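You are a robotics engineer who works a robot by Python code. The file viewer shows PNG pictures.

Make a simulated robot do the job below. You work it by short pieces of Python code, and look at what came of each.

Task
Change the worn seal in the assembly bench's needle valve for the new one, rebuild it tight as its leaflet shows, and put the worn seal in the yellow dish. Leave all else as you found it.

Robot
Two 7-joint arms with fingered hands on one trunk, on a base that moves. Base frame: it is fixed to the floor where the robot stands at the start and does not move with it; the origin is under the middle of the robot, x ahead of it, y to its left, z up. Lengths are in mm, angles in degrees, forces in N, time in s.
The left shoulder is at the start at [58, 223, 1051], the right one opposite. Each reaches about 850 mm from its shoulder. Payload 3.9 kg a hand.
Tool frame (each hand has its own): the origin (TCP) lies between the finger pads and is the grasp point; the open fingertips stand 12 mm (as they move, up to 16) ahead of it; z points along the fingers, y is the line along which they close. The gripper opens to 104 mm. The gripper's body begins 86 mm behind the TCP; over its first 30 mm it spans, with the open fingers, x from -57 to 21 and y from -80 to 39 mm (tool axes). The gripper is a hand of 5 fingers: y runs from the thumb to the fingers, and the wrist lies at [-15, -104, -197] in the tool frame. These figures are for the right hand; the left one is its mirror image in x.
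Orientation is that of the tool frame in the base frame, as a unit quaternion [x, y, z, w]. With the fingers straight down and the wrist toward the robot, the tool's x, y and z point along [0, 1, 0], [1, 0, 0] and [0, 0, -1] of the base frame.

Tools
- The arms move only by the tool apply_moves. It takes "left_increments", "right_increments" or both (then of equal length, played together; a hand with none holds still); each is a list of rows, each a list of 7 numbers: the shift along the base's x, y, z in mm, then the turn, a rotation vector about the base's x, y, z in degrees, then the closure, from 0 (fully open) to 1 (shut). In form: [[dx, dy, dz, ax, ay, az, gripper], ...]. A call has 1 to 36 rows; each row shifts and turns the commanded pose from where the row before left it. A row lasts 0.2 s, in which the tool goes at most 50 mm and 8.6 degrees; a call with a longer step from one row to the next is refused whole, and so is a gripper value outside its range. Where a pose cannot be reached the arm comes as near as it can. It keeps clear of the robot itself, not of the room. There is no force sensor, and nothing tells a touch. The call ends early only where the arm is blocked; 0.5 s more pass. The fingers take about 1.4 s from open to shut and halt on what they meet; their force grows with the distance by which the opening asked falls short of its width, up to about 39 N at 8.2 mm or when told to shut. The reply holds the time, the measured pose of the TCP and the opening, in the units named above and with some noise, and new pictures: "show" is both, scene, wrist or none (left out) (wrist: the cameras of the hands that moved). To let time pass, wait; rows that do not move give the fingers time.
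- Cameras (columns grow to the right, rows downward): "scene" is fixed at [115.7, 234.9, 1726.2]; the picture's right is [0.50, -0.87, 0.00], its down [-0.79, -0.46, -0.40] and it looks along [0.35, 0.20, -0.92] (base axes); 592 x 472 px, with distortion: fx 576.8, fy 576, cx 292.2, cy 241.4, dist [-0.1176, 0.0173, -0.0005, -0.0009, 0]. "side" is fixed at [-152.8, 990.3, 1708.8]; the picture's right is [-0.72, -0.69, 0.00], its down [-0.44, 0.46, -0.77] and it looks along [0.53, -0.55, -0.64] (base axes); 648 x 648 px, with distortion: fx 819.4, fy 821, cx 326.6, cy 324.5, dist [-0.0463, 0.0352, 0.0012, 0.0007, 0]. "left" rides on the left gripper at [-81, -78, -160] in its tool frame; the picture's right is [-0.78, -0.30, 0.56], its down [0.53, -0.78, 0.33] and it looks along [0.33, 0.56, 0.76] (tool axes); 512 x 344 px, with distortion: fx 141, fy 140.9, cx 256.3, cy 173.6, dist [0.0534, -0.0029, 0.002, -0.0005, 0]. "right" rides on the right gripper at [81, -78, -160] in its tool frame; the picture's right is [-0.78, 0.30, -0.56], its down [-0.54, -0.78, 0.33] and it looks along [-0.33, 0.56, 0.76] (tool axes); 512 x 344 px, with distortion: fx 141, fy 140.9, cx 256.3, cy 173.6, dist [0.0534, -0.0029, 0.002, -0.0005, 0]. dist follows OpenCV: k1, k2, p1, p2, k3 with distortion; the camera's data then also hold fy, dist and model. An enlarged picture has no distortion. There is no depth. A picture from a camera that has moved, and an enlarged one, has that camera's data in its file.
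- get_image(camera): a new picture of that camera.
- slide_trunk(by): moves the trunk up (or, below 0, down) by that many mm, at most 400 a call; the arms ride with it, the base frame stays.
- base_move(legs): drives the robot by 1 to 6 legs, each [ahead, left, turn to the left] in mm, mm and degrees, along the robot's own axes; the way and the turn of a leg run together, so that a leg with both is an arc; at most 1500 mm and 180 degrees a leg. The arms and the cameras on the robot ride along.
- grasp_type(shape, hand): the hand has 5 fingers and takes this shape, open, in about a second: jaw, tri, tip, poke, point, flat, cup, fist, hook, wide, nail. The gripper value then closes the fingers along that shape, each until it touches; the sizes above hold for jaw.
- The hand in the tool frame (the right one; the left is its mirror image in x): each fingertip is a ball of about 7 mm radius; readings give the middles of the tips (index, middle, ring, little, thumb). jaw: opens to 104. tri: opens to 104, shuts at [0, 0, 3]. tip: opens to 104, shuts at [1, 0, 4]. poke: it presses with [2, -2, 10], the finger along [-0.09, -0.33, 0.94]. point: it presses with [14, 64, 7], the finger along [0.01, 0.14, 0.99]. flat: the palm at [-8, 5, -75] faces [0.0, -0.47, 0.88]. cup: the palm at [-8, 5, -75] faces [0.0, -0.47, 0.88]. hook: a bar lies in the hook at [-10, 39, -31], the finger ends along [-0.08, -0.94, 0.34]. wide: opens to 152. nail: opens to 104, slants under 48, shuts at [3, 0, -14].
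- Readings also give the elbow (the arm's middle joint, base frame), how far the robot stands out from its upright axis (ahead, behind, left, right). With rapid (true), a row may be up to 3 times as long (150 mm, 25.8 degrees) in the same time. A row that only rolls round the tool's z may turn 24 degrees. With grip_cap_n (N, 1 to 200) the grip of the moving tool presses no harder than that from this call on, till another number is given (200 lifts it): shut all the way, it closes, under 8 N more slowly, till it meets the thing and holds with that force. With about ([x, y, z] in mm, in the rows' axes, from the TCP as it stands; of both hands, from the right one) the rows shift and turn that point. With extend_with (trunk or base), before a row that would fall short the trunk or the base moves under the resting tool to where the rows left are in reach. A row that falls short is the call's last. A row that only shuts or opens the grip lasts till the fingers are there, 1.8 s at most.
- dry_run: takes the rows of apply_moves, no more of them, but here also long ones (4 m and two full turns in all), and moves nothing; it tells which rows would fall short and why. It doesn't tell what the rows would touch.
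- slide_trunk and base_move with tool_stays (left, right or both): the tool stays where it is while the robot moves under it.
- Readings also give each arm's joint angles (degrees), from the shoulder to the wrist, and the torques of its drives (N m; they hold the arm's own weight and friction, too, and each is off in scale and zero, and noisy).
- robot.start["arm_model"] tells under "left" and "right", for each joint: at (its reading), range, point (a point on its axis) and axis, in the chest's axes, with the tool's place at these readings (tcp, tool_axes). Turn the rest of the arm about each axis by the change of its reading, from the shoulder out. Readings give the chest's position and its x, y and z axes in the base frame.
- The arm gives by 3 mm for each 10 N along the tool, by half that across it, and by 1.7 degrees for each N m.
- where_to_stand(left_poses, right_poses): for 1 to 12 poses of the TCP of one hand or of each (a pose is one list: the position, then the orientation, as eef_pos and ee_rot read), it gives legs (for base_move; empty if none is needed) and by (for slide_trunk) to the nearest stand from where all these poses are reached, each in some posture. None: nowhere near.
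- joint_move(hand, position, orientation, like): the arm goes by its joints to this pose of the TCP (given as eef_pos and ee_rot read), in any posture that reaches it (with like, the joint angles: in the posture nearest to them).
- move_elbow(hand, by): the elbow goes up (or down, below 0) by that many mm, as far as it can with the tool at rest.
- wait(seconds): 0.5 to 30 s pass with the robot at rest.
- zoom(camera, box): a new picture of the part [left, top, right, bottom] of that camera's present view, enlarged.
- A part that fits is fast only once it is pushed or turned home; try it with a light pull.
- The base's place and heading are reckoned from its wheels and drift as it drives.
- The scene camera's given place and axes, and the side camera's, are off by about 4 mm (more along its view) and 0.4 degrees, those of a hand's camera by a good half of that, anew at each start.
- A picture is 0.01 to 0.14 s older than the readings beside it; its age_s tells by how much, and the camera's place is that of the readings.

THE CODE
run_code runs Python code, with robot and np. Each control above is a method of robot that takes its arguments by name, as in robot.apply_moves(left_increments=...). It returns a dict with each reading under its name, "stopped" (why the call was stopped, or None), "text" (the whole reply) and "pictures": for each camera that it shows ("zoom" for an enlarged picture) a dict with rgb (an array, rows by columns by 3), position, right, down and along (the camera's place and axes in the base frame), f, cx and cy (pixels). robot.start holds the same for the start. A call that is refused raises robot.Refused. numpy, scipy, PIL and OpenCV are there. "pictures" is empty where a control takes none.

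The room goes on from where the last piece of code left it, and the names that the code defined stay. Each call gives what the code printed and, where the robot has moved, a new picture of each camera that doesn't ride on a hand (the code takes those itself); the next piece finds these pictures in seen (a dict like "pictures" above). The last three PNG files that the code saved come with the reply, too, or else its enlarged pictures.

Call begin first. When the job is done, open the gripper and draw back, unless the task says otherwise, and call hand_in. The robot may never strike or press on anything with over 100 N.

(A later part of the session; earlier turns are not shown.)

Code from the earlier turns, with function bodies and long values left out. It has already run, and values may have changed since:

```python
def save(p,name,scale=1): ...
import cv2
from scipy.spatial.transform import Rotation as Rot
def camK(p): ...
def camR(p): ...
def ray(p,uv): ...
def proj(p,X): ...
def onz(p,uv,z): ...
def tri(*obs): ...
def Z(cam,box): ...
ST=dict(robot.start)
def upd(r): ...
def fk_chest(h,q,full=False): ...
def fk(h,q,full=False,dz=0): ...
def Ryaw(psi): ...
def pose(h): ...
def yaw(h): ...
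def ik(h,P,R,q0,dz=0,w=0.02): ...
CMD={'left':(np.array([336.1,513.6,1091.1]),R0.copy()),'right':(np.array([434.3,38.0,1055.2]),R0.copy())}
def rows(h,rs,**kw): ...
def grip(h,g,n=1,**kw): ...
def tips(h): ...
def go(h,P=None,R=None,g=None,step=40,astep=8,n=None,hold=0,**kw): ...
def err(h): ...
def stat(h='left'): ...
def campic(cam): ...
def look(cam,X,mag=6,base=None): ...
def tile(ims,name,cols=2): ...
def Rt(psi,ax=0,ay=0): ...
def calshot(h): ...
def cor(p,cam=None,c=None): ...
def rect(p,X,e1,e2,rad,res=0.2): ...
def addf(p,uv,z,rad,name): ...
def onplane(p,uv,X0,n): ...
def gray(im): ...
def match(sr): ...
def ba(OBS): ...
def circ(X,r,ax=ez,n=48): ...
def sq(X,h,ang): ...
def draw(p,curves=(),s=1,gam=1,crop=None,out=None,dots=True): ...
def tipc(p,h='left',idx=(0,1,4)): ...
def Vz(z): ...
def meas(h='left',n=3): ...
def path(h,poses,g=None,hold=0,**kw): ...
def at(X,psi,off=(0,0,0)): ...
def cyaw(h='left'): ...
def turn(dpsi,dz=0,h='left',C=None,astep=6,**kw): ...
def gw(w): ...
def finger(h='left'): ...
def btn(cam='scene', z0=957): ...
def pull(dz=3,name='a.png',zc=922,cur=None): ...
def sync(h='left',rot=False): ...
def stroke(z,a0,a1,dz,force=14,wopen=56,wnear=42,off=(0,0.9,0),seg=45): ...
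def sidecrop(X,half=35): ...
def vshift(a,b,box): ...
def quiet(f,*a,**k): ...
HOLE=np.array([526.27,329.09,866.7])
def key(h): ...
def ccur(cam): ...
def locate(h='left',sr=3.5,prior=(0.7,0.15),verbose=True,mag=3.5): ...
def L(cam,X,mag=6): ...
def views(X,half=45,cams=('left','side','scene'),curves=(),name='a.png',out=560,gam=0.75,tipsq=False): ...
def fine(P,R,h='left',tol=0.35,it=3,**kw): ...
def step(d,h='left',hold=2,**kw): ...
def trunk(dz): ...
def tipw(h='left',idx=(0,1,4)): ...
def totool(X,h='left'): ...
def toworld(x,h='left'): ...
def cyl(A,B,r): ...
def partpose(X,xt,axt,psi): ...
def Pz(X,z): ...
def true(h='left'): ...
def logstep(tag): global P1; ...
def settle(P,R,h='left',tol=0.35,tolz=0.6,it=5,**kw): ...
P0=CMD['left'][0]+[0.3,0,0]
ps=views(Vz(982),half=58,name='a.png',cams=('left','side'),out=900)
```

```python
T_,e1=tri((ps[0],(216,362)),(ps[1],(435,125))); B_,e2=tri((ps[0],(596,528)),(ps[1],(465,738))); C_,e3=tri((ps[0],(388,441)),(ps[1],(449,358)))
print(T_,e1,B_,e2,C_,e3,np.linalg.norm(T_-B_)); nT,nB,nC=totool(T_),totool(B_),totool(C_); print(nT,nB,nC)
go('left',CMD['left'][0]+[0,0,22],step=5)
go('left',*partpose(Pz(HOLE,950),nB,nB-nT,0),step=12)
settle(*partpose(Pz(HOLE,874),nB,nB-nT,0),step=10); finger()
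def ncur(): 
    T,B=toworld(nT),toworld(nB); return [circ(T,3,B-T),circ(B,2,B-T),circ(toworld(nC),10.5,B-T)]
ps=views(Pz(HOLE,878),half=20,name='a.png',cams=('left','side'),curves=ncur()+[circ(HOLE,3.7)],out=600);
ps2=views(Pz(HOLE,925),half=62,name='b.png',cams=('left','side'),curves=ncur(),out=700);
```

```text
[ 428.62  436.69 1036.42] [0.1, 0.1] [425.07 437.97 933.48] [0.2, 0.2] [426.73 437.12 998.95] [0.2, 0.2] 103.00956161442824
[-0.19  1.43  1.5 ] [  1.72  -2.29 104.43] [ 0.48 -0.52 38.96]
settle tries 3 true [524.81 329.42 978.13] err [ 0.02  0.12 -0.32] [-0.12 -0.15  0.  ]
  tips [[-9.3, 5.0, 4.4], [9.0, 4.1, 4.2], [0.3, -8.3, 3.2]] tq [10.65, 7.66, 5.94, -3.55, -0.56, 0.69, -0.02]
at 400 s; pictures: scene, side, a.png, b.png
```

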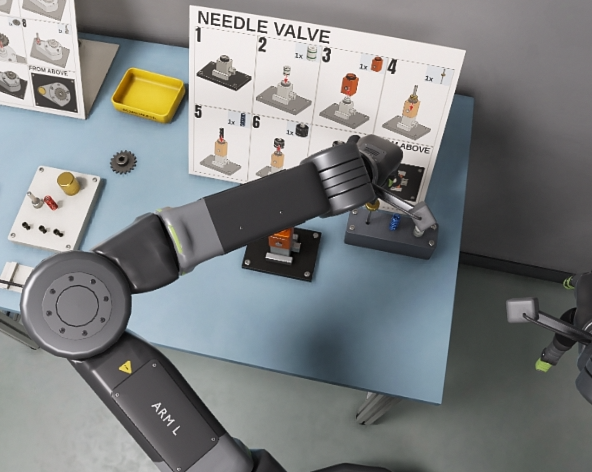

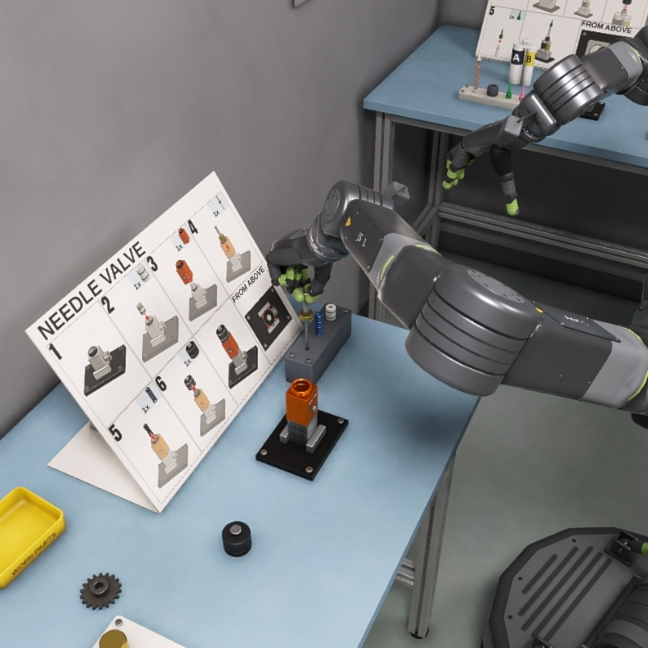

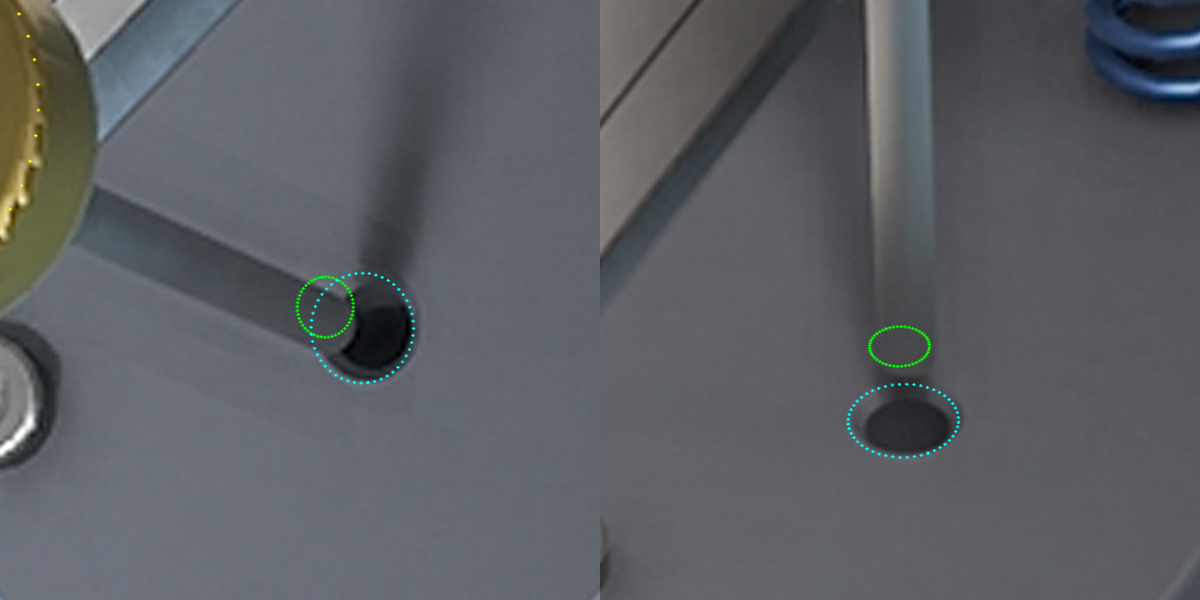

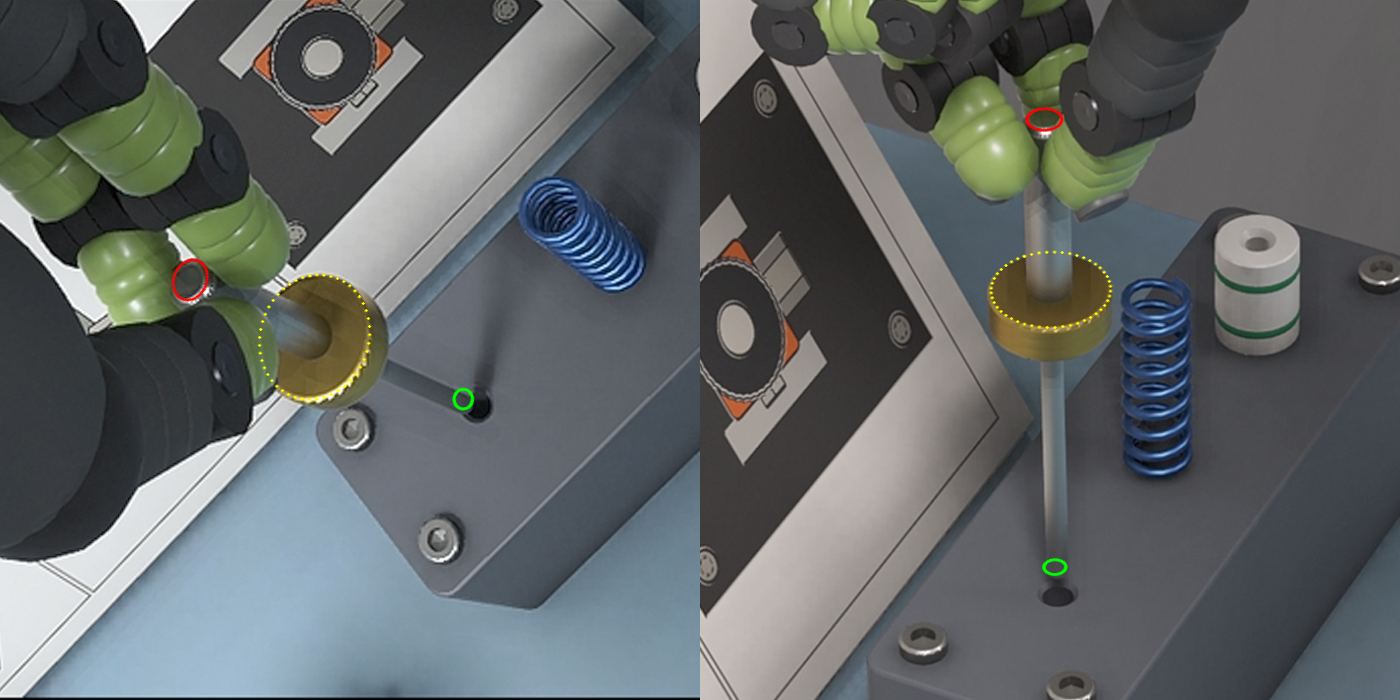

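```python
def axis2(*obs):
    # each obs: (picture, uvA, uvB) on the axis; returns function z -> point
    N=[];d=[]
    for p,a,b in obs:
        o,va=ray(p,a);_,vb=ray(p,b);n=np.cross(va,vb);n/=np.linalg.norm(n);N.append(n);d.append(n@o)
    N=np.array(N);d=np.array(d)
    return lambda z: np.r_[np.linalg.lstsq(N[:,:2],d-N[:,2]*z,rcond=None)[0],z]
ax=axis2((ps[0],(88,215),(330,323)),(ps[1],(298,0),(306,330)))
print(ax(873.2)-HOLE,ax(900)-HOLE)
nB=totool(ax(873.2)); print(nB)
settle(*partpose(Pz(HOLE,870.5),nB,nB-nT,0),step=10); finger()
ps=views(Pz(HOLE,873),half=16,name='a.png',cams=('left','side'),curves=[circ(toworld(nB),2),circ(HOLE,3.7)],out=500,gam=0.6);
```

```text
[-0.69  0.17  5.9 ] [-0.63  0.14 32.7 ]
[  2.    -3.29 104.86]
settle tries 1 true [524.72 329.09 975.02] err [-0.06 -0.21 -0.4 ] [-0.01  0.39 -0.02]
  tips [[-9.3, 5.0, 4.4], [9.0, 4.1, 4.2], [0.3, -8.3, 3.2]] tq [10.68, 7.63, 5.85, -3.19, -0.56, 0.67, -0.01]
at 401 s; pictures: scene, side, a.png
```

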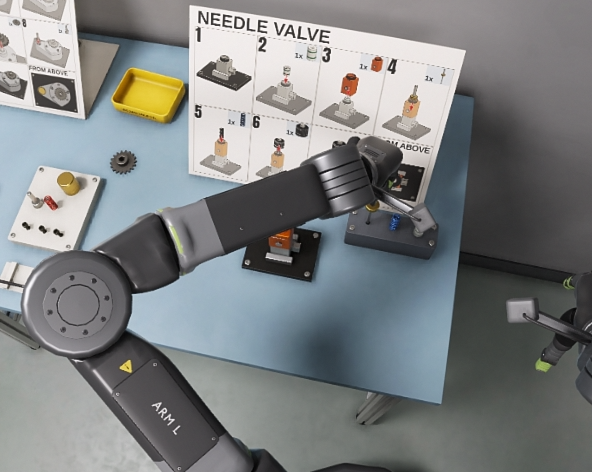

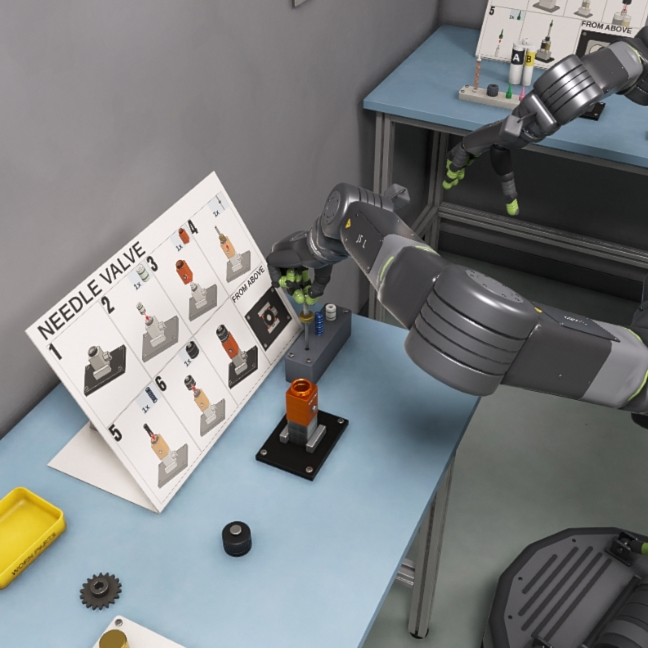

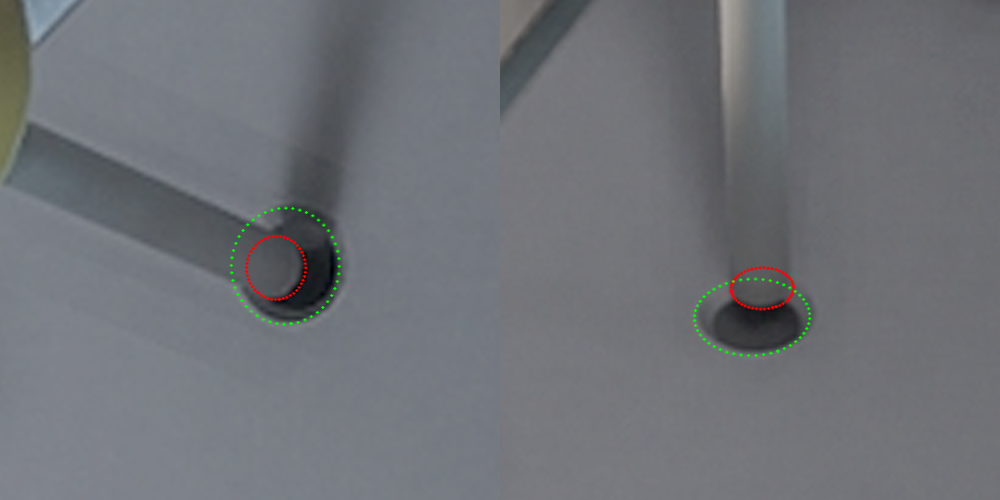

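```python
def handcrop(xt,half=20,out=400):
    X=toworld(xt); return draw(L('left',X),crop=(X,half),out=out,gam=0.75)
def shift2(a,b,box,sr=40):
    x0,y0,x1,y1=box; T=gray(a['rgb'])[y0:y1,x0:x1]; I=gray(b['rgb'])[y0-sr:y1+sr,x0-sr:x1+sr]
    M=cv2.matchTemplate(I,T,cv2.TM_CCOEFF_NORMED); _,m,_,(u,v)=cv2.minMaxLoc(M); return (u-sr)/10,(v-sr)/10,round(m,2)
h0=handcrop(nC)
P0=CMD['left'][0]+[0.5,0.1,0]; ims=[h0]
for d in (7,15,23,30):
    go('left',P0-[0,0,d],step=2.5,hold=2); h1=handcrop(nC); s=shift2(h0,h1,(230,130,320,300)); ims.append(h1); print(d,s); finger()
    if np.hypot(s[0],s[1])>1.3: break
locate()
tile(ims,'b.png',5)
ps=views(Pz(HOLE,905),half=50,name='a.png',cams=('left','side'),curves=ncur(),out=600);
```

```text
7 (0.0, -0.1, 0.97)
  tips [[-9.3, 5.0, 4.4], [9.0, 4.1, 4.2], [0.3, -8.3, 3.2]] tq [10.46, 7.43, 5.93, -3.48, -0.46, 0.59, -0.06]
15 (0.0, -0.1, 0.95)
  tips [[-9.3, 5.0, 4.4], [9.0, 4.1, 4.2], [0.3, -8.3, 3.2]] tq [9.84, 8.43, 6.23, -3.72, -0.54, 0.67, -0.04]
23 (0.0, 0.0, 0.92)
  tips [[-9.3, 5.0, 4.4], [9.0, 4.1, 4.2], [0.3, -8.3, 3.2]] tq [10.45, 8.14, 5.94, -3.41, -0.48, 0.52, -0.06]
30 (0.0, 0.0, 0.88)
  tips [[-9.3, 5.0, 4.4], [9.0, 4.1, 4.2], [0.3, -8.3, 3.2]] tq [9.86, 8.48, 6.35, -3.43, -0.47, 0.59, -0.06]
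locate left 16 marks, med 0.09 true [525.08 329.38 945.71] reading [524.5 328.9 945.8] true-cmd [-0.19 -0.02  0.28] [ 0.    0.39 -0.01]
at 405 s; pictures: scene, side, b.png, a.png
```

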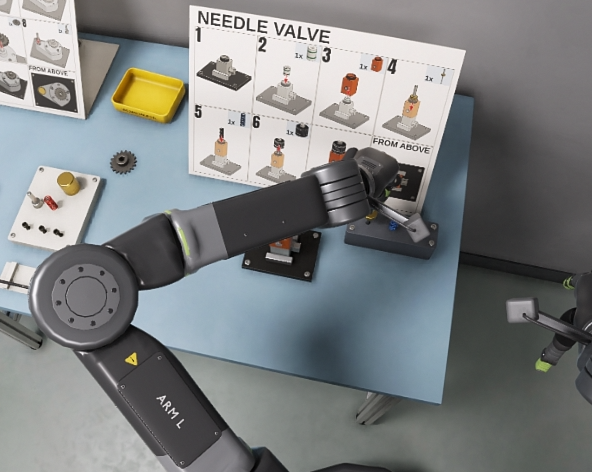

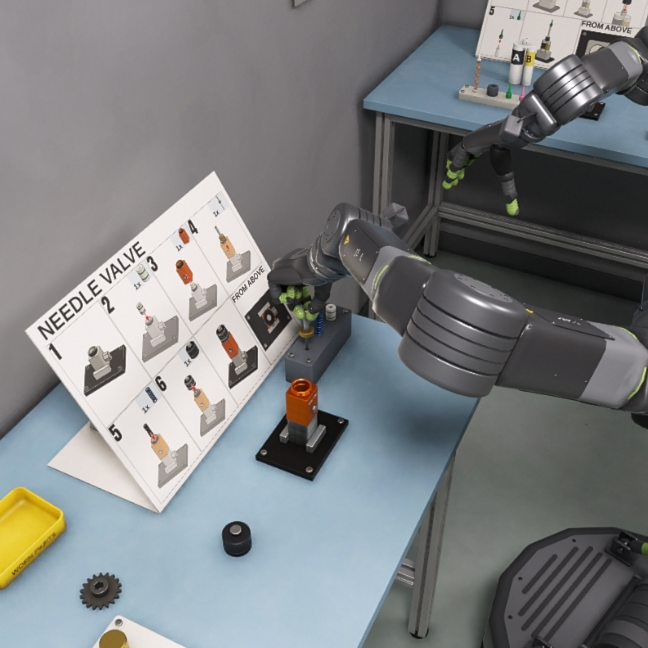

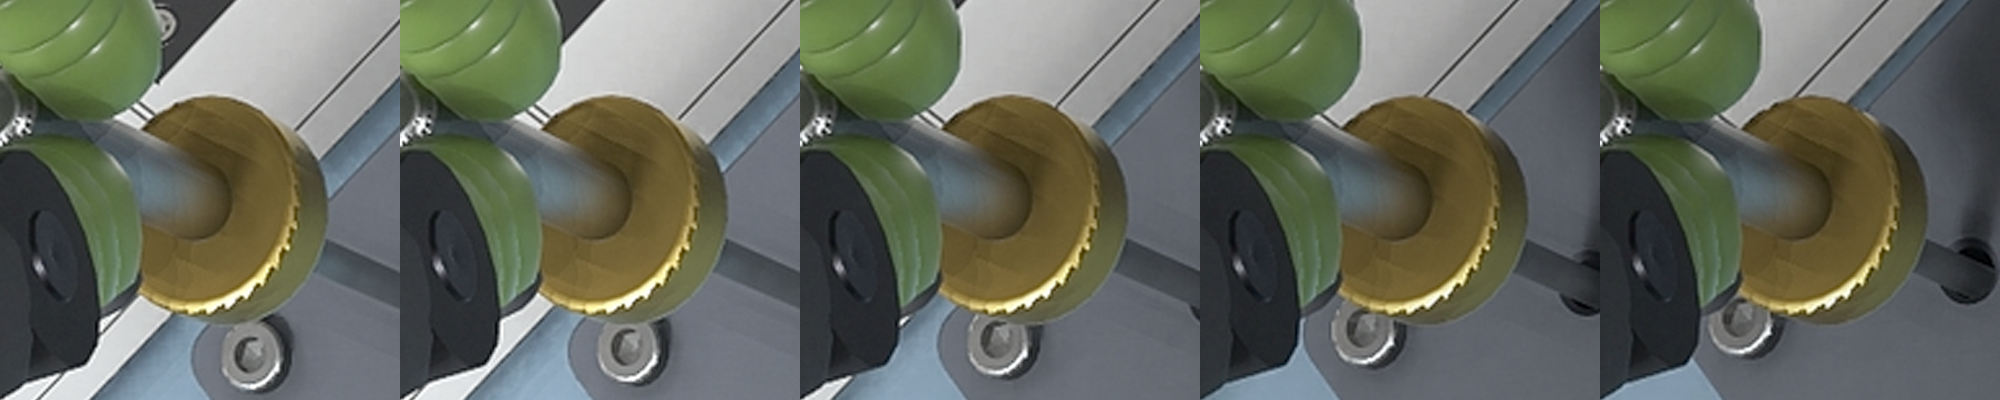

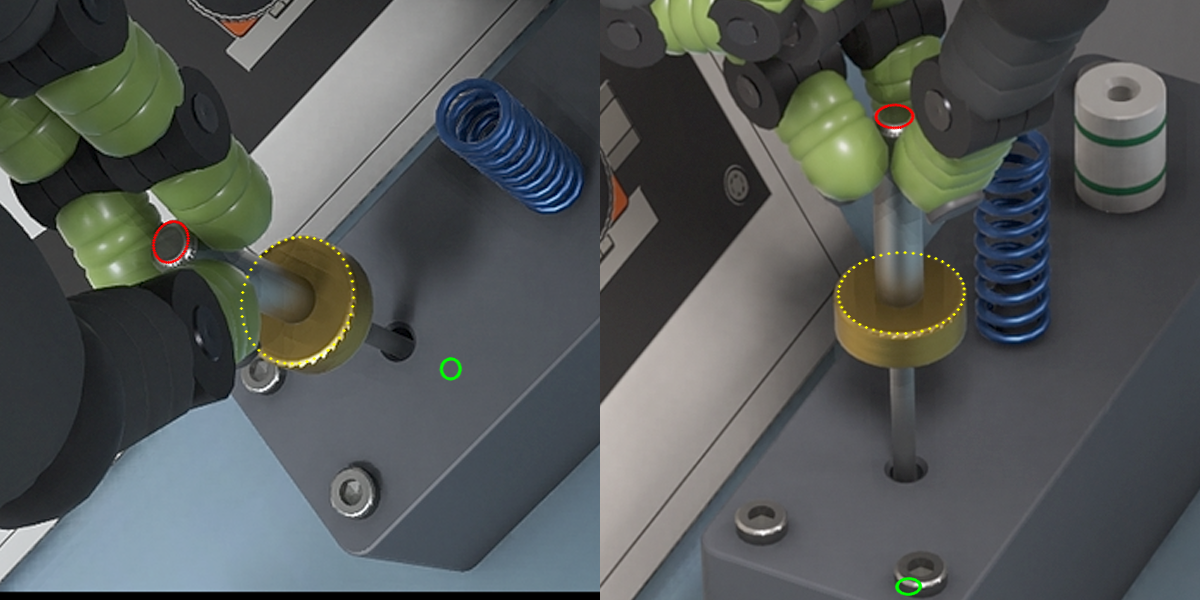

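```python
h0=handcrop(nC); ims=[h0]
for d in np.arange(32.5,55,2.5):
    go('left',P0-[0,0,d],n=1,hold=2); h1=handcrop(nC); s=shift2(h0,h1,(200,130,300,290)); print(d,s,ST['left_joint torques'][:4],pose('left')[0])
    if np.hypot(s[0],s[1])>0.35: break
locate(); finger()
ps=views(Pz(HOLE,895),half=45,name='a.png',cams=('left','side'),curves=ncur(),out=600);
```

```text
32.5 (0.0, 0.0, 1.0) [9.81, 8.38, 6.19, -3.64] [524.4 328.5 943.2]
35.0 (0.0, 0.0, 1.0) [10.12, 7.37, 5.87, -3.22] [523.2 328.4 941.2]
37.5 (0.0, 0.0, 0.99) [10.5, 7.39, 6.02, -3.09] [523.4 328.5 938.9]
40.0 (0.0, 0.0, 0.99) [10.7, 8.15, 6.0, -2.98] [523.8 328.4 934.5]
42.5 (0.0, 0.1, 0.98) [10.86, 7.39, 6.06, -3.03] [524.  329.6 933.7]
45.0 (0.0, 0.1, 0.98) [9.97, 8.19, 6.18, -2.92] [524.1 329.1 931.2]
47.5 (0.0, 0.1, 0.97) [10.69, 7.56, 5.96, -3.06] [523.8 330.  928.2]
50.0 (-0.3, -0.1, 0.97) [8.8, 7.49, 5.19, -3.11] [524.1 329.5 926.7]
52.5 (-1.9, -2.0, 0.96) [8.96, 7.24, 4.99, -2.27] [524.4 328.7 923.8]
locate left 15 marks, med 0.11 true [525.28 328.85 923.98] reading [524.4 328.7 923.8] true-cmd [ 0.01 -0.55  1.05] [ 0.03  0.29 -0.02]
  tips [[-8.7, 3.6, 4.3], [8.8, 1.0, 2.4], [-0.3, -7.0, 1.7]] tq [8.96, 7.24, 4.99, -2.27, -0.44, 0.36, -0.04]
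at 412 s; pictures: scene, side, a.png
```

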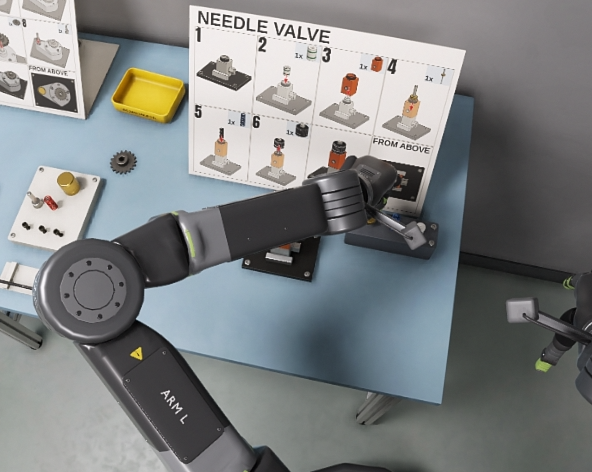

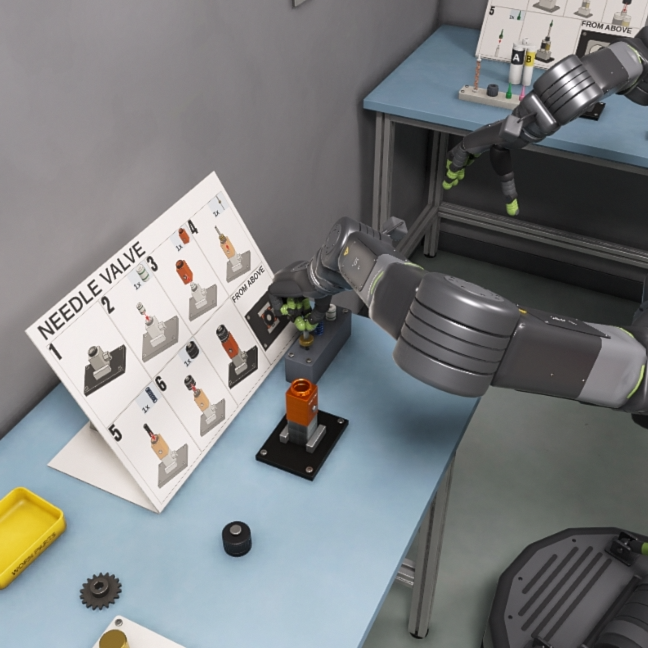

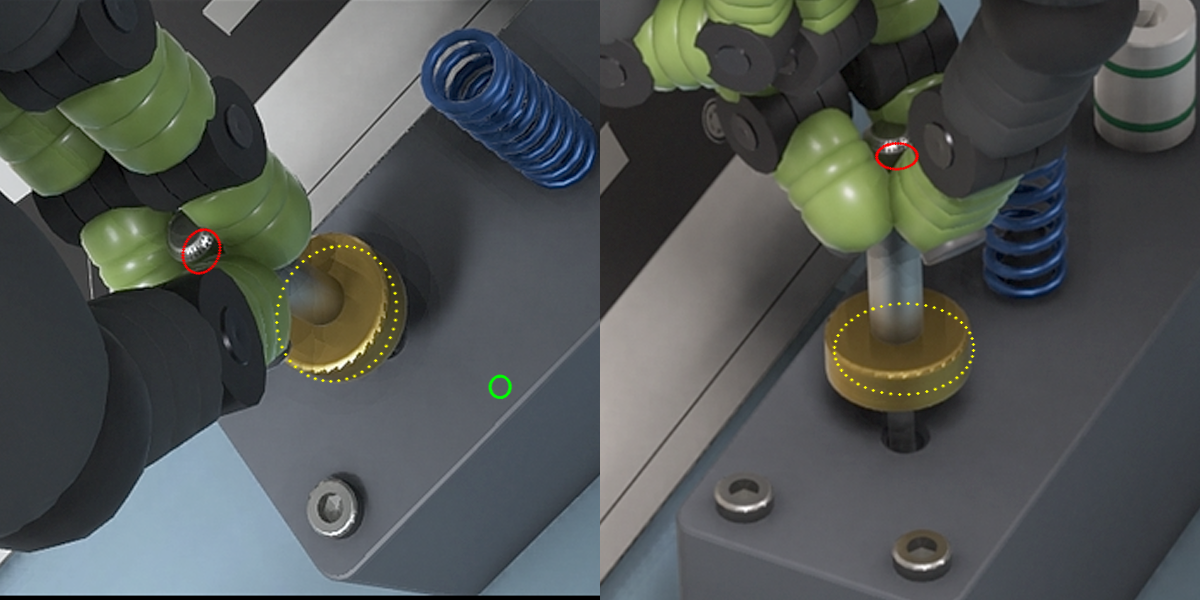

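```python
grip('left',gw(24),3); finger()
go('left',CMD['left'][0]+[0,0,35],step=6,hold=1)
go('left',[480,380,1000],0,step=20,hold=2); locate()
ps=views(Pz(HOLE,895),half=45,name='a.png',curves=[circ(Pz(HOLE,925),3)],out=600);
```

```text
tips [[-8.3, 18.8, 3.8], [9.4, 18.6, 4.1], [-0.5, -20.6, 1.9]] tq [10.37, 8.29, 5.76, -2.94, -0.46, 0.47, -0.06]
locate left 23 marks, med 0.07 true [479.79 379.32 999.43] reading [ 478.3  378.6 1000. ] true-cmd [-0.21 -0.68 -0.57] [-0.19 -0.18  0.01]
at 416 s; pictures: scene, side, a.png
```

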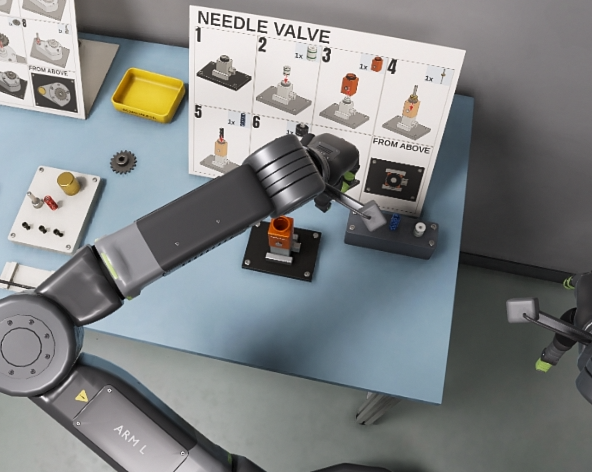

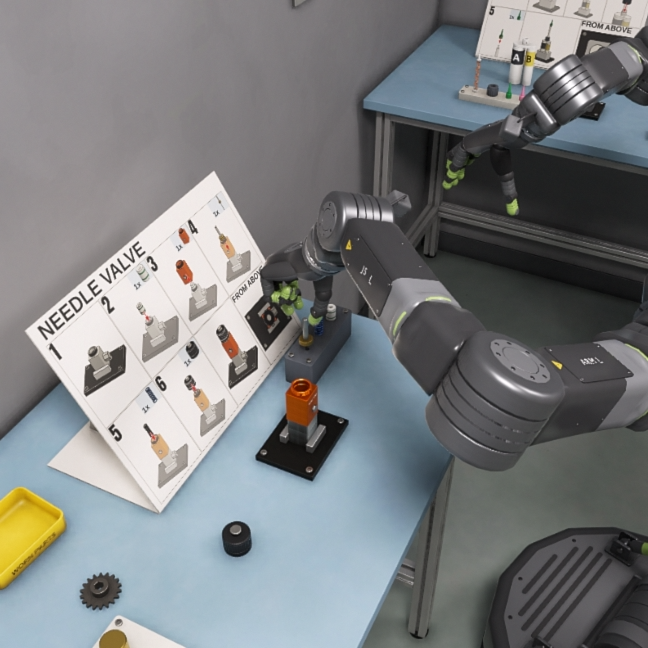

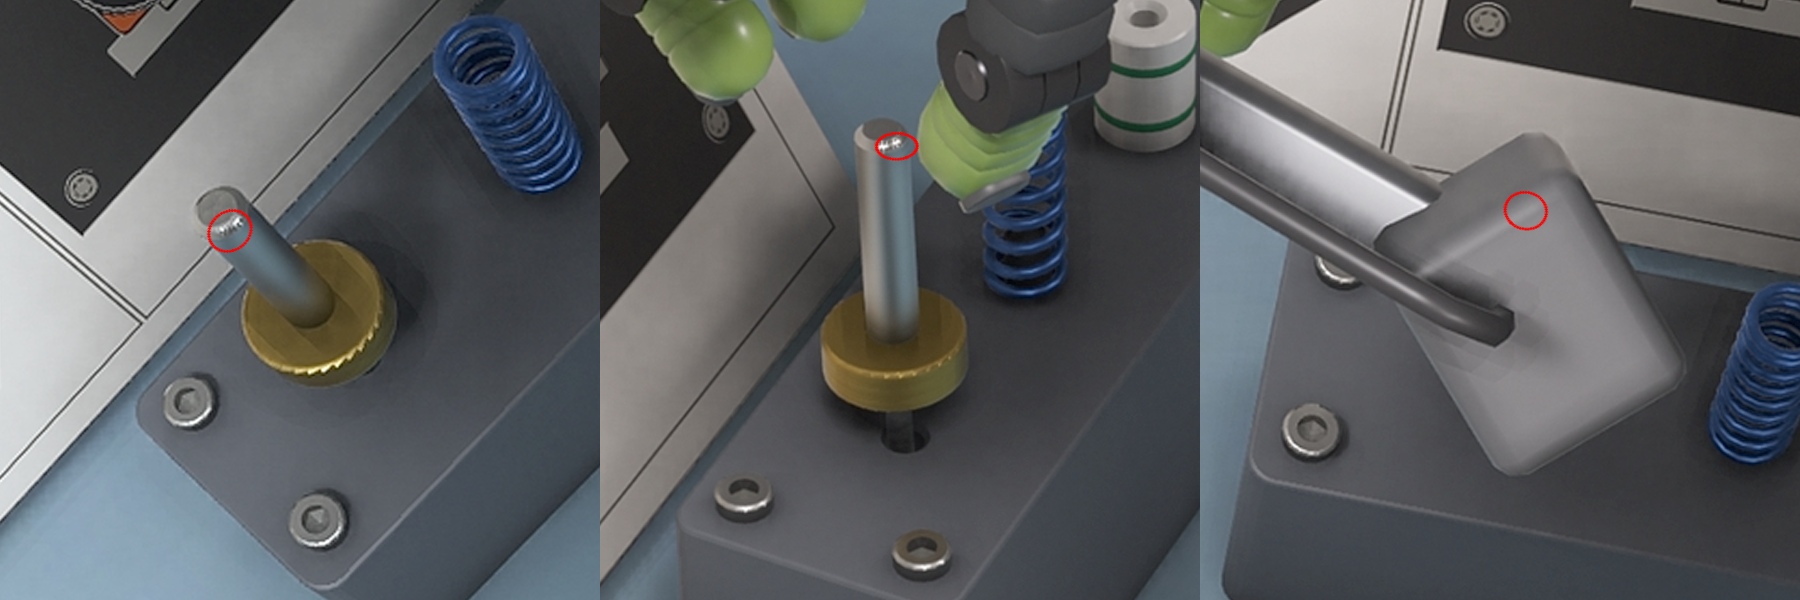

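```python
go('left',Vz(975),18,g=gw(58),step=20,hold=1)
settle(*at(Vz(916),18,(0,0.3,0)),step=8)
grip('left',gw(42),1); grip('left',1,4,grip_cap_n=20); stat(); finger()
def bcur(ang,dz=0): return [sq(Vz(922+dz),16.5,ang),sq(Vz(872+dz),16.5,ang)]
views(Vz(900),half=45,name='a.png',cams=('left','side'),curves=bcur(18));
for k in range(3):
    turn(9,0.04,astep=3,hold=1); stat(); finger()
views(Vz(900),half=45,name='b.png',cams=('left','side'),curves=bcur(45));
```

```text
settle tries 1 true [427.48 436.23 916.3 ] err [-0.33 -0.08  0.3 ] [-0.33 -0.05  0.23]
left P [427.4 435.1 916.8] yaw 18.2 err [-0.41 -1.21  0.8 ] [-0.32 -0.05  0.23] w 28.3 q [ 32. 105. -18. 124.  74. -62.  55.]
  tips [[-7.9, 21.6, 3.8], [8.6, 22.9, 3.0], [0.2, -21.1, 3.1]] tq [5.32, 10.75, 5.86, -0.95, -0.25, 0.33, -0.07]
left P [427.8 434.1 917.6] yaw 26.6 err [-0.03 -2.16  1.56] [-0.22 -0.14 -0.44] w 27.0 q [ 26. 101. -10. 125.  70. -71.  65.]
  tips [[-9.2, 21.5, 4.0], [8.6, 22.9, 3.0], [2.7, -20.5, 2.7]] tq [5.83, 11.26, 5.07, -2.39, -0.9, -0.57, 0.01]
left P [427.9 434.5 917.6] yaw 35.3 err [ 0.04 -1.72  1.52] [-0.   -0.26 -0.67] w 26.5 q [ 13. 100.   4. 126.  66. -78.  75.]
  tips [[-9.0, 19.7, 4.0], [7.9, 24.6, 4.2], [2.8, -20.6, 2.0]] tq [5.99, 10.87, 5.07, -1.24, -0.52, -0.65, 0.09]
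left P [425.6 437.3 916.5] yaw 45.3 err [-2.29  1.11  0.38] [ 0.11 -0.04  0.33] w 27.1 q [  3. 107.  10. 125.  68. -80.  88.]
  tips [[-8.3, 22.2, 4.0], [9.5, 21.1, 2.8], [-5.3, -20.2, 2.9]] tq [6.07, 10.37, 6.32, -0.31, -0.01, 0.92, -0.01]
at 427 s; pictures: scene, side, a.png, b.png
```

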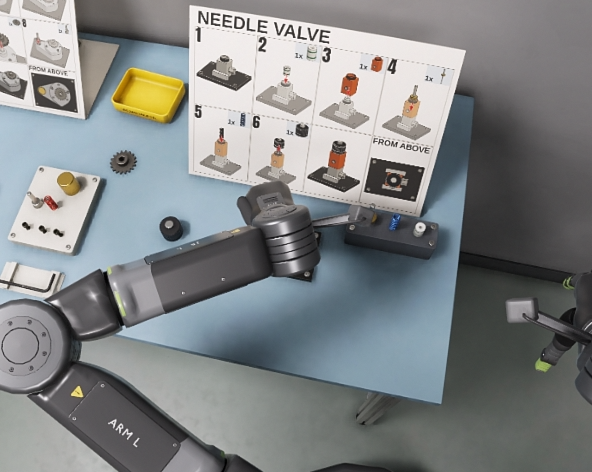

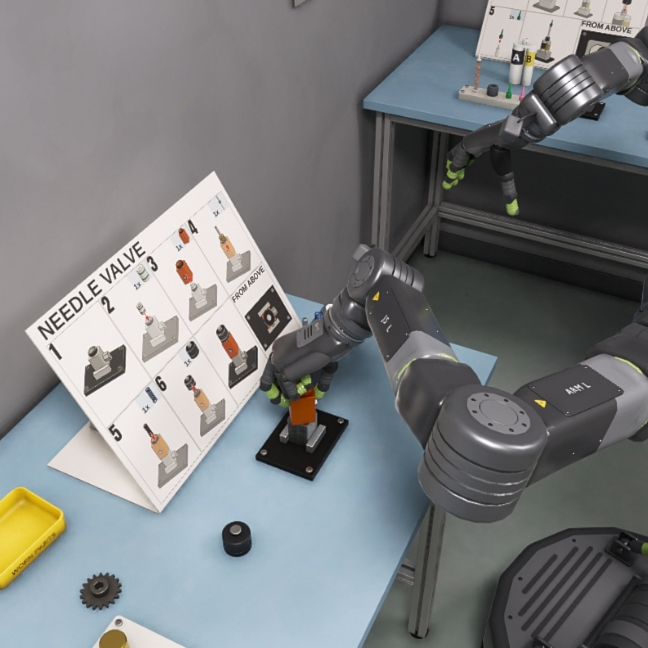

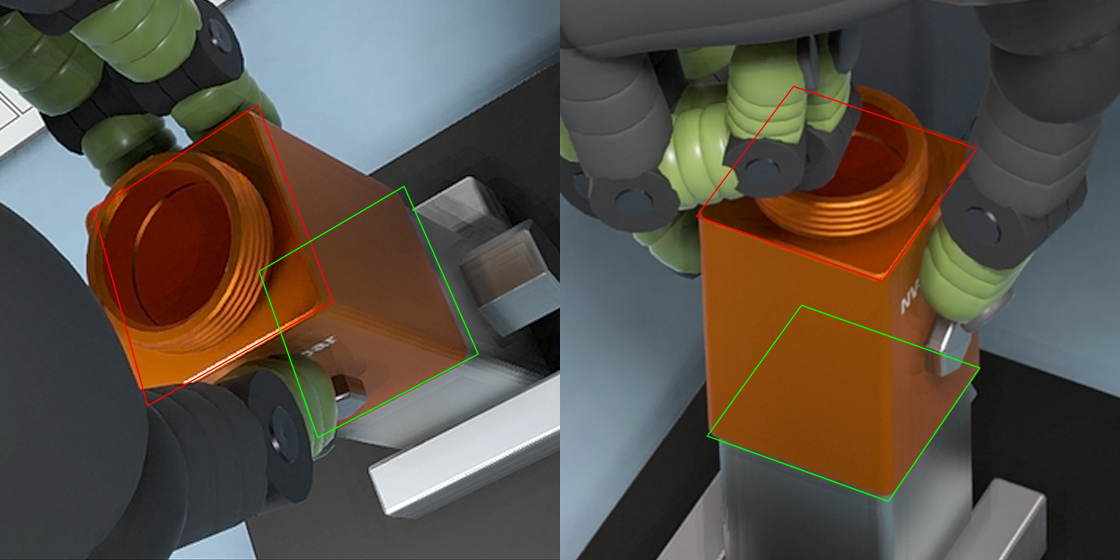

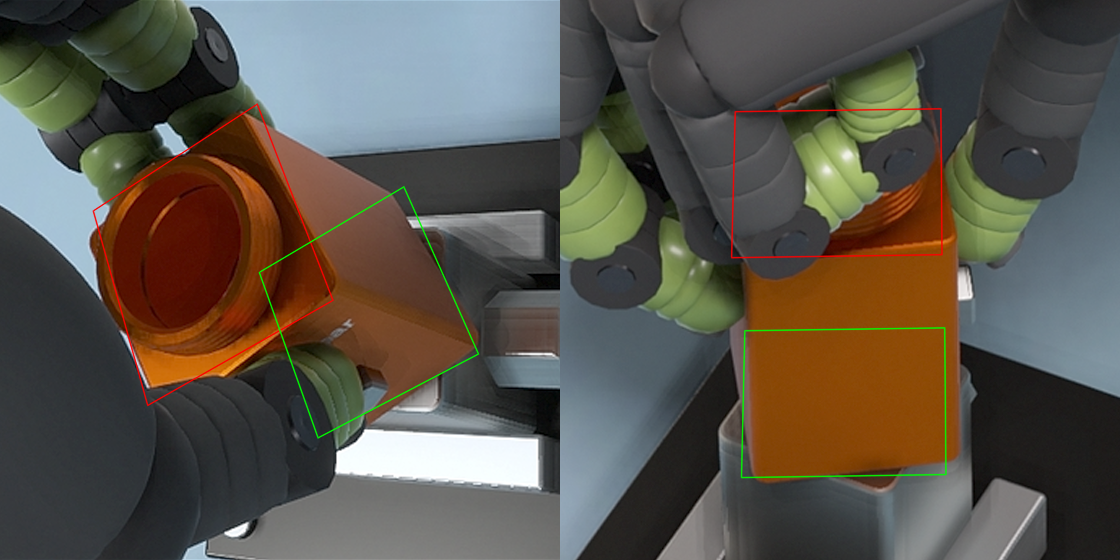

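```python
def stroke(z,a0,a1,dz,force=14,wopen=62,wnear=42,off=(0,0.3,0),seg=45):
    grip('left',gw(wopen),2)
    go('left',*at(Vz(z),a0,off),hold=1)
    grip('left',gw(wnear),1); grip('left',1,3,grip_cap_n=force); print('gripped',end=' ');stat(); finger()
    n=int(np.ceil(abs(a1-a0)/seg))
    for k in range(n):
        turn((a1-a0)/n,dz/n,astep=5,hold=1); stat(); finger()
z=916.2; tot=27
stroke(z,-42,45,0.4,force=12); tot+=90; z+=0.4
a=sidecrop(Vz(885)); P=CMD['left'][0].copy(); go('left',P+[0,0,3],n=3,hold=2); stat(); b=sidecrop(Vz(885)); locate(); go('left',P,n=2)
tile([a,b],'b.png')
```

```text
gripped left P [427.5 435.4 915.8] yaw -41.8 err [-0.38 -1.2  -0.4 ] [-0.5   0.28  0.16] w 31.4 q [ 44.  95. -28. 103. 116. -65. -35.]
  tips [[-7.1, 21.7, 4.0], [9.2, 21.7, 2.6], [0.0, -22.0, 2.3]] tq [6.51, 11.1, 6.77, -0.55, 0.37, 0.52, -0.11]
left P [427.3 435.1 916.9] yaw 1.6 err [-0.5  -1.29  0.5 ] [-0.41  0.08  0.12] w 31.2 q [ 35. 108. -25. 120.  87. -50.  30.]
  tips [[-9.1, 21.6, 3.8], [9.4, 22.4, 4.0], [0.0, -22.0, 2.3]] tq [5.33, 12.16, 6.83, -2.53, -0.86, 0.36, -0.11]
left P [427.6 435.8 917.2] yaw 45.0 err [-0.29 -0.39  0.6 ] [-0.24 -0.27 -0.03] w 31.1 q [  4. 110.   7. 125.  69. -76.  89.]
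  tips [[-9.1, 21.6, 3.8], [9.4, 22.4, 4.0], [-1.6, -21.6, 2.9]] tq [6.05, 11.14, 5.36, -1.68, -0.74, -0.71, -0.12]
left P [427.9 436.6 917.2] yaw 45.0 err [ 0.01  0.41 -2.4 ] [-0.19 -0.17 -0.03] w 30.7 q [  4. 110.   7. 125.  69. -76.  89.]
locate left 22 marks, med 0.07 true [428.52 436.08 916.88] reading [427.9 436.6 917.2] true-cmd [ 0.64 -0.11 -2.72] [-0.3  -0.21  0.05]
at 441 s; pictures: scene, side, b.png
```

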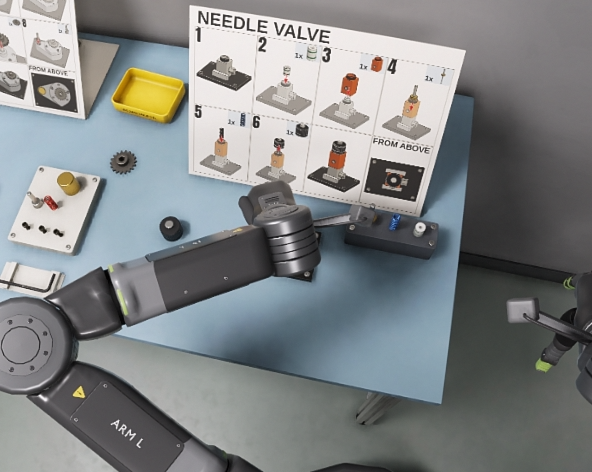

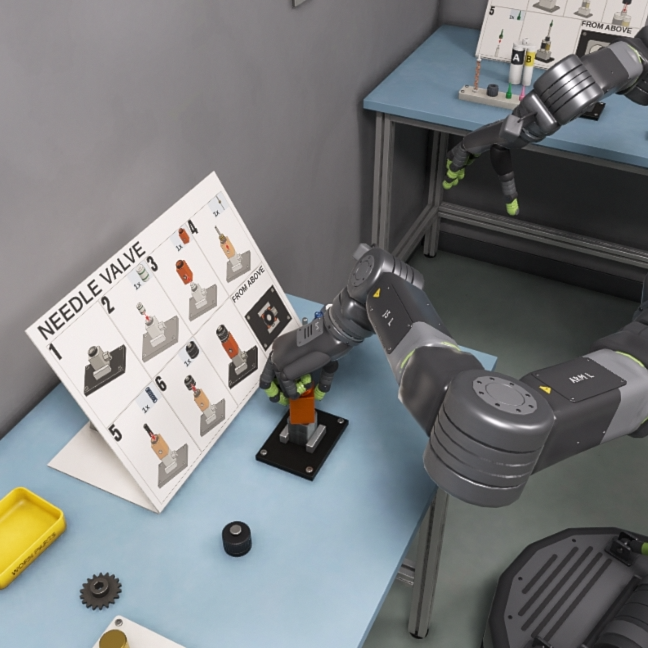

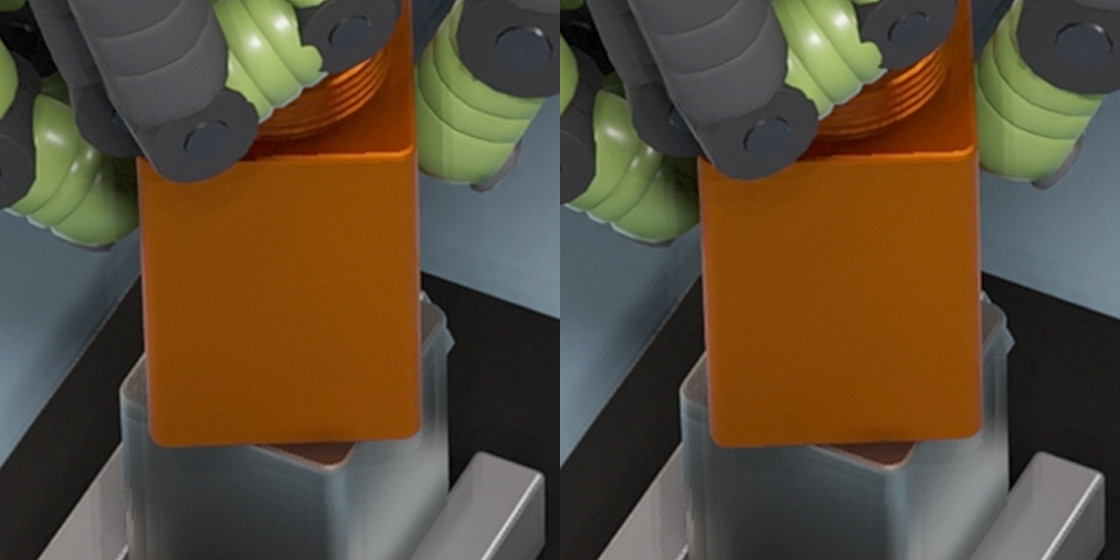

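```python
def oedge(p):
    hsv=cv2.cvtColor(p['rgb'],cv2.COLOR_RGB2HSV); m=(hsv[...,1]>185)&(hsv[...,0]<25)&(hsv[...,2]>60)
    ys=[np.mean([np.nonzero(m[:,c])[0].max() if m[:,c].any() else np.nan for c in cs]) for cs in (range(185,215),range(365,395))]
    return np.mean(ys),np.degrees(np.arctan2((ys[0]-ys[1])/0.68,180))
e0=oedge(a); print(e0,oedge(b))
def bodyloop(n):
    global z,tot,a,b
    for k in range(n):
        quiet(stroke,z,-45,45,0.38,force=12); tot+=90; z+=0.38
        a=sidecrop(Vz(885)); P=CMD['left'][0].copy(); go('left',P+[0,0,3],n=3,hold=2); b=sidecrop(Vz(885))
        ea,eb=oedge(a),oedge(b); rise=(ea[0]-eb[0])/5.84
        print(tot,'height',round((e0[0]-ea[0])/5.84,2),'ang',round(ea[1],1),'pull',round(rise,2),err('left')[0],tips('left')[[0,1,4]].tolist())
        if rise>0.7 or abs(ea[1]-e0[1])>10: return True
        go('left',P,n=2)
print(bodyloop(6)); tile([a,b],'b.png')
```

```text
(np.float64(440.4666666666667), np.float64(2.8686309980652185)) (np.float64(440.4), np.float64(3.1487183539022605))
207 height 0.35 ang 1.5 pull 0.03 [-0.69  0.61 -2.08] [[-8.9, 22.7, 4.6], [8.9, 21.3, 3.1], [-1.5, -22.2, 2.8]]
297 height 0.7 ang 2.5 pull 0.0 [-0.89 -1.29 -3.66] [[-8.7, 22.0, 3.3], [8.1, 22.3, 4.0], [-0.5, -21.8, 2.3]]
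387 height 1.07 ang 2.5 pull 0.02 [-1.19 -0.19 -3.94] [[-8.9, 22.2, 3.6], [8.8, 22.0, 4.0], [-1.5, -21.8, 3.1]]
477 height 1.47 ang 2.7 pull -0.01 [ 1.01 -0.19 -4.72] [[-9.5, 22.5, 3.9], [7.4, 22.0, 4.8], [-0.8, -22.5, 2.2]]
567 height 1.79 ang 1.9 pull 0.01 [ 0.91 -0.69 -4.3 ] [[-8.2, 22.6, 4.3], [9.2, 23.5, 3.9], [-0.9, -21.5, 3.1]]
657 height 2.06 ang 0.5 pull 0.07 [-0.09 -1.19 -4.58] [[-8.9, 21.6, 3.9], [9.4, 22.4, 4.0], [0.5, -22.1, 2.8]]
None
at 525 s; pictures: scene, side, b.png
```

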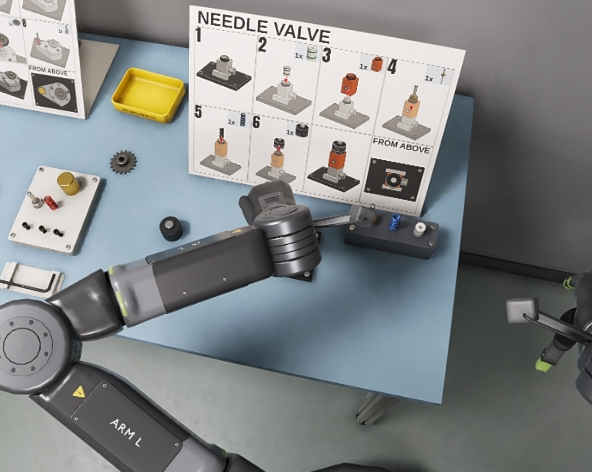

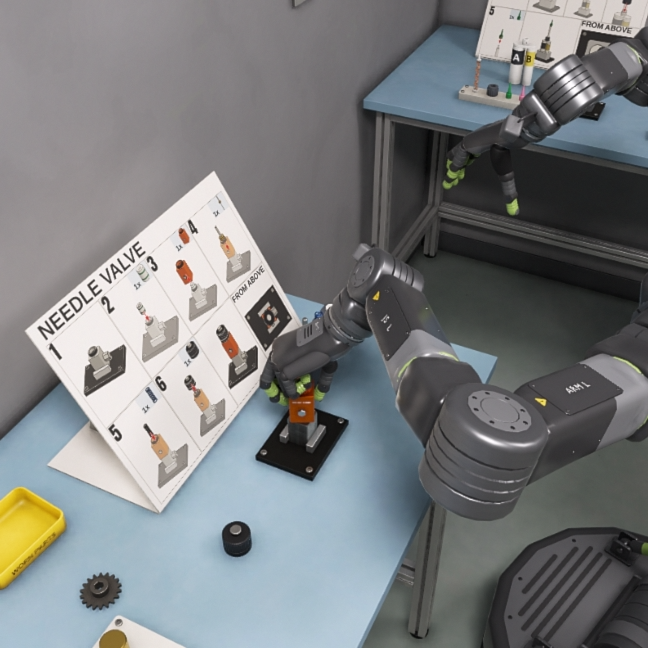

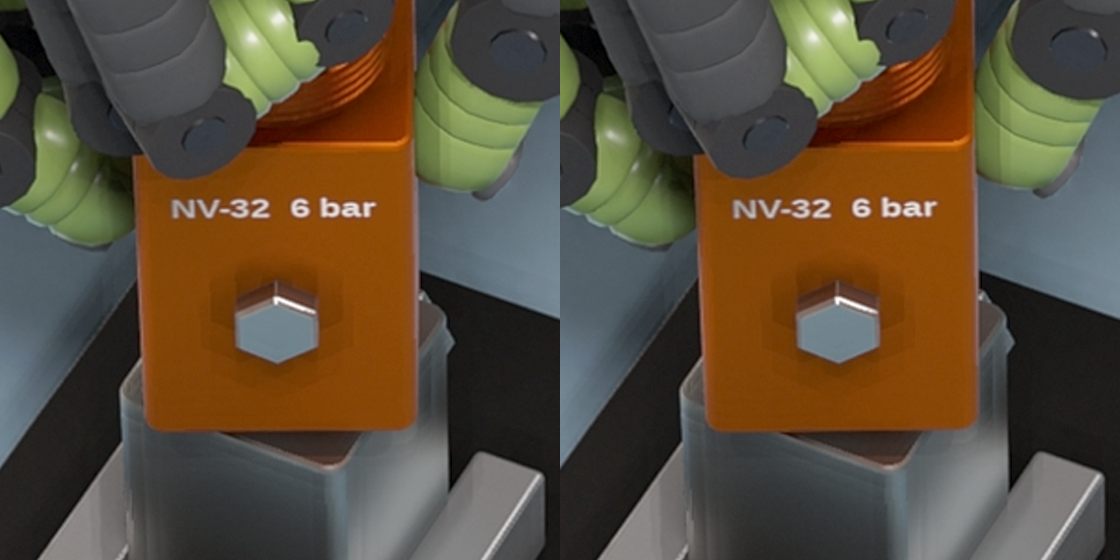

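```python
def resync(h='left'):
    Pt,Rr=locate(h,verbose=False); e=Pt-CMD[h][0]; CMD[h]=(Pt,CMD[h][1]); return e
def stroke(z,a0,a1,dz,force=14,wopen=62,wnear=42,off=(0,0.3,0),seg=45):
    grip('left',gw(wopen),2)
    P,R=at(Vz(z),a0,off); go('left',P,R,hold=2)
    e=resync(); print('resync',e)
    if np.linalg.norm(e)>0.6: go('left',P,R,hold=1)
    grip('left',gw(wnear),1); grip('left',1,3,grip_cap_n=force); print('gripped',end=' ');stat(); finger()
    n=int(np.ceil(abs(a1-a0)/seg))
    for k in range(n):
        turn((a1-a0)/n,dz/n,astep=5,hold=1); stat(); finger()
print(bodyloop(6)); tile([a,b],'b.png')
```

```text
747 height 2.5 ang 0.8 pull -0.01 [-0.69  0.41 -2.26] [[-8.8, 21.8, 3.1], [9.6, 21.3, 4.0], [-0.7, -23.1, 3.2]]
837 height 2.74 ang -0.1 pull 0.03 [-0.89  1.01 -3.64] [[-9.2, 21.5, 3.9], [8.4, 21.7, 4.1], [-0.3, -22.9, 2.8]]
927 height 2.97 ang -1.7 pull 0.0 [ 0.51  0.91 -4.72] [[-8.9, 21.1, 4.0], [8.1, 21.8, 4.5], [0.6, -22.8, 2.9]]
1017 height 3.3 ang -0.2 pull 0.08 [-0.49  0.01 -1.6 ] [[-9.0, 21.2, 4.2], [9.9, 22.3, 2.7], [-1.4, -21.6, 3.4]]
1107 height 3.72 ang -0.2 pull 1.67 [-0.52 -0.14 -1.8 ] [[-9.2, 21.2, 4.5], [9.3, 21.7, 4.8], [-0.3, -23.4, 2.7]]
True
at 598 s; pictures: scene, side, b.png
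```

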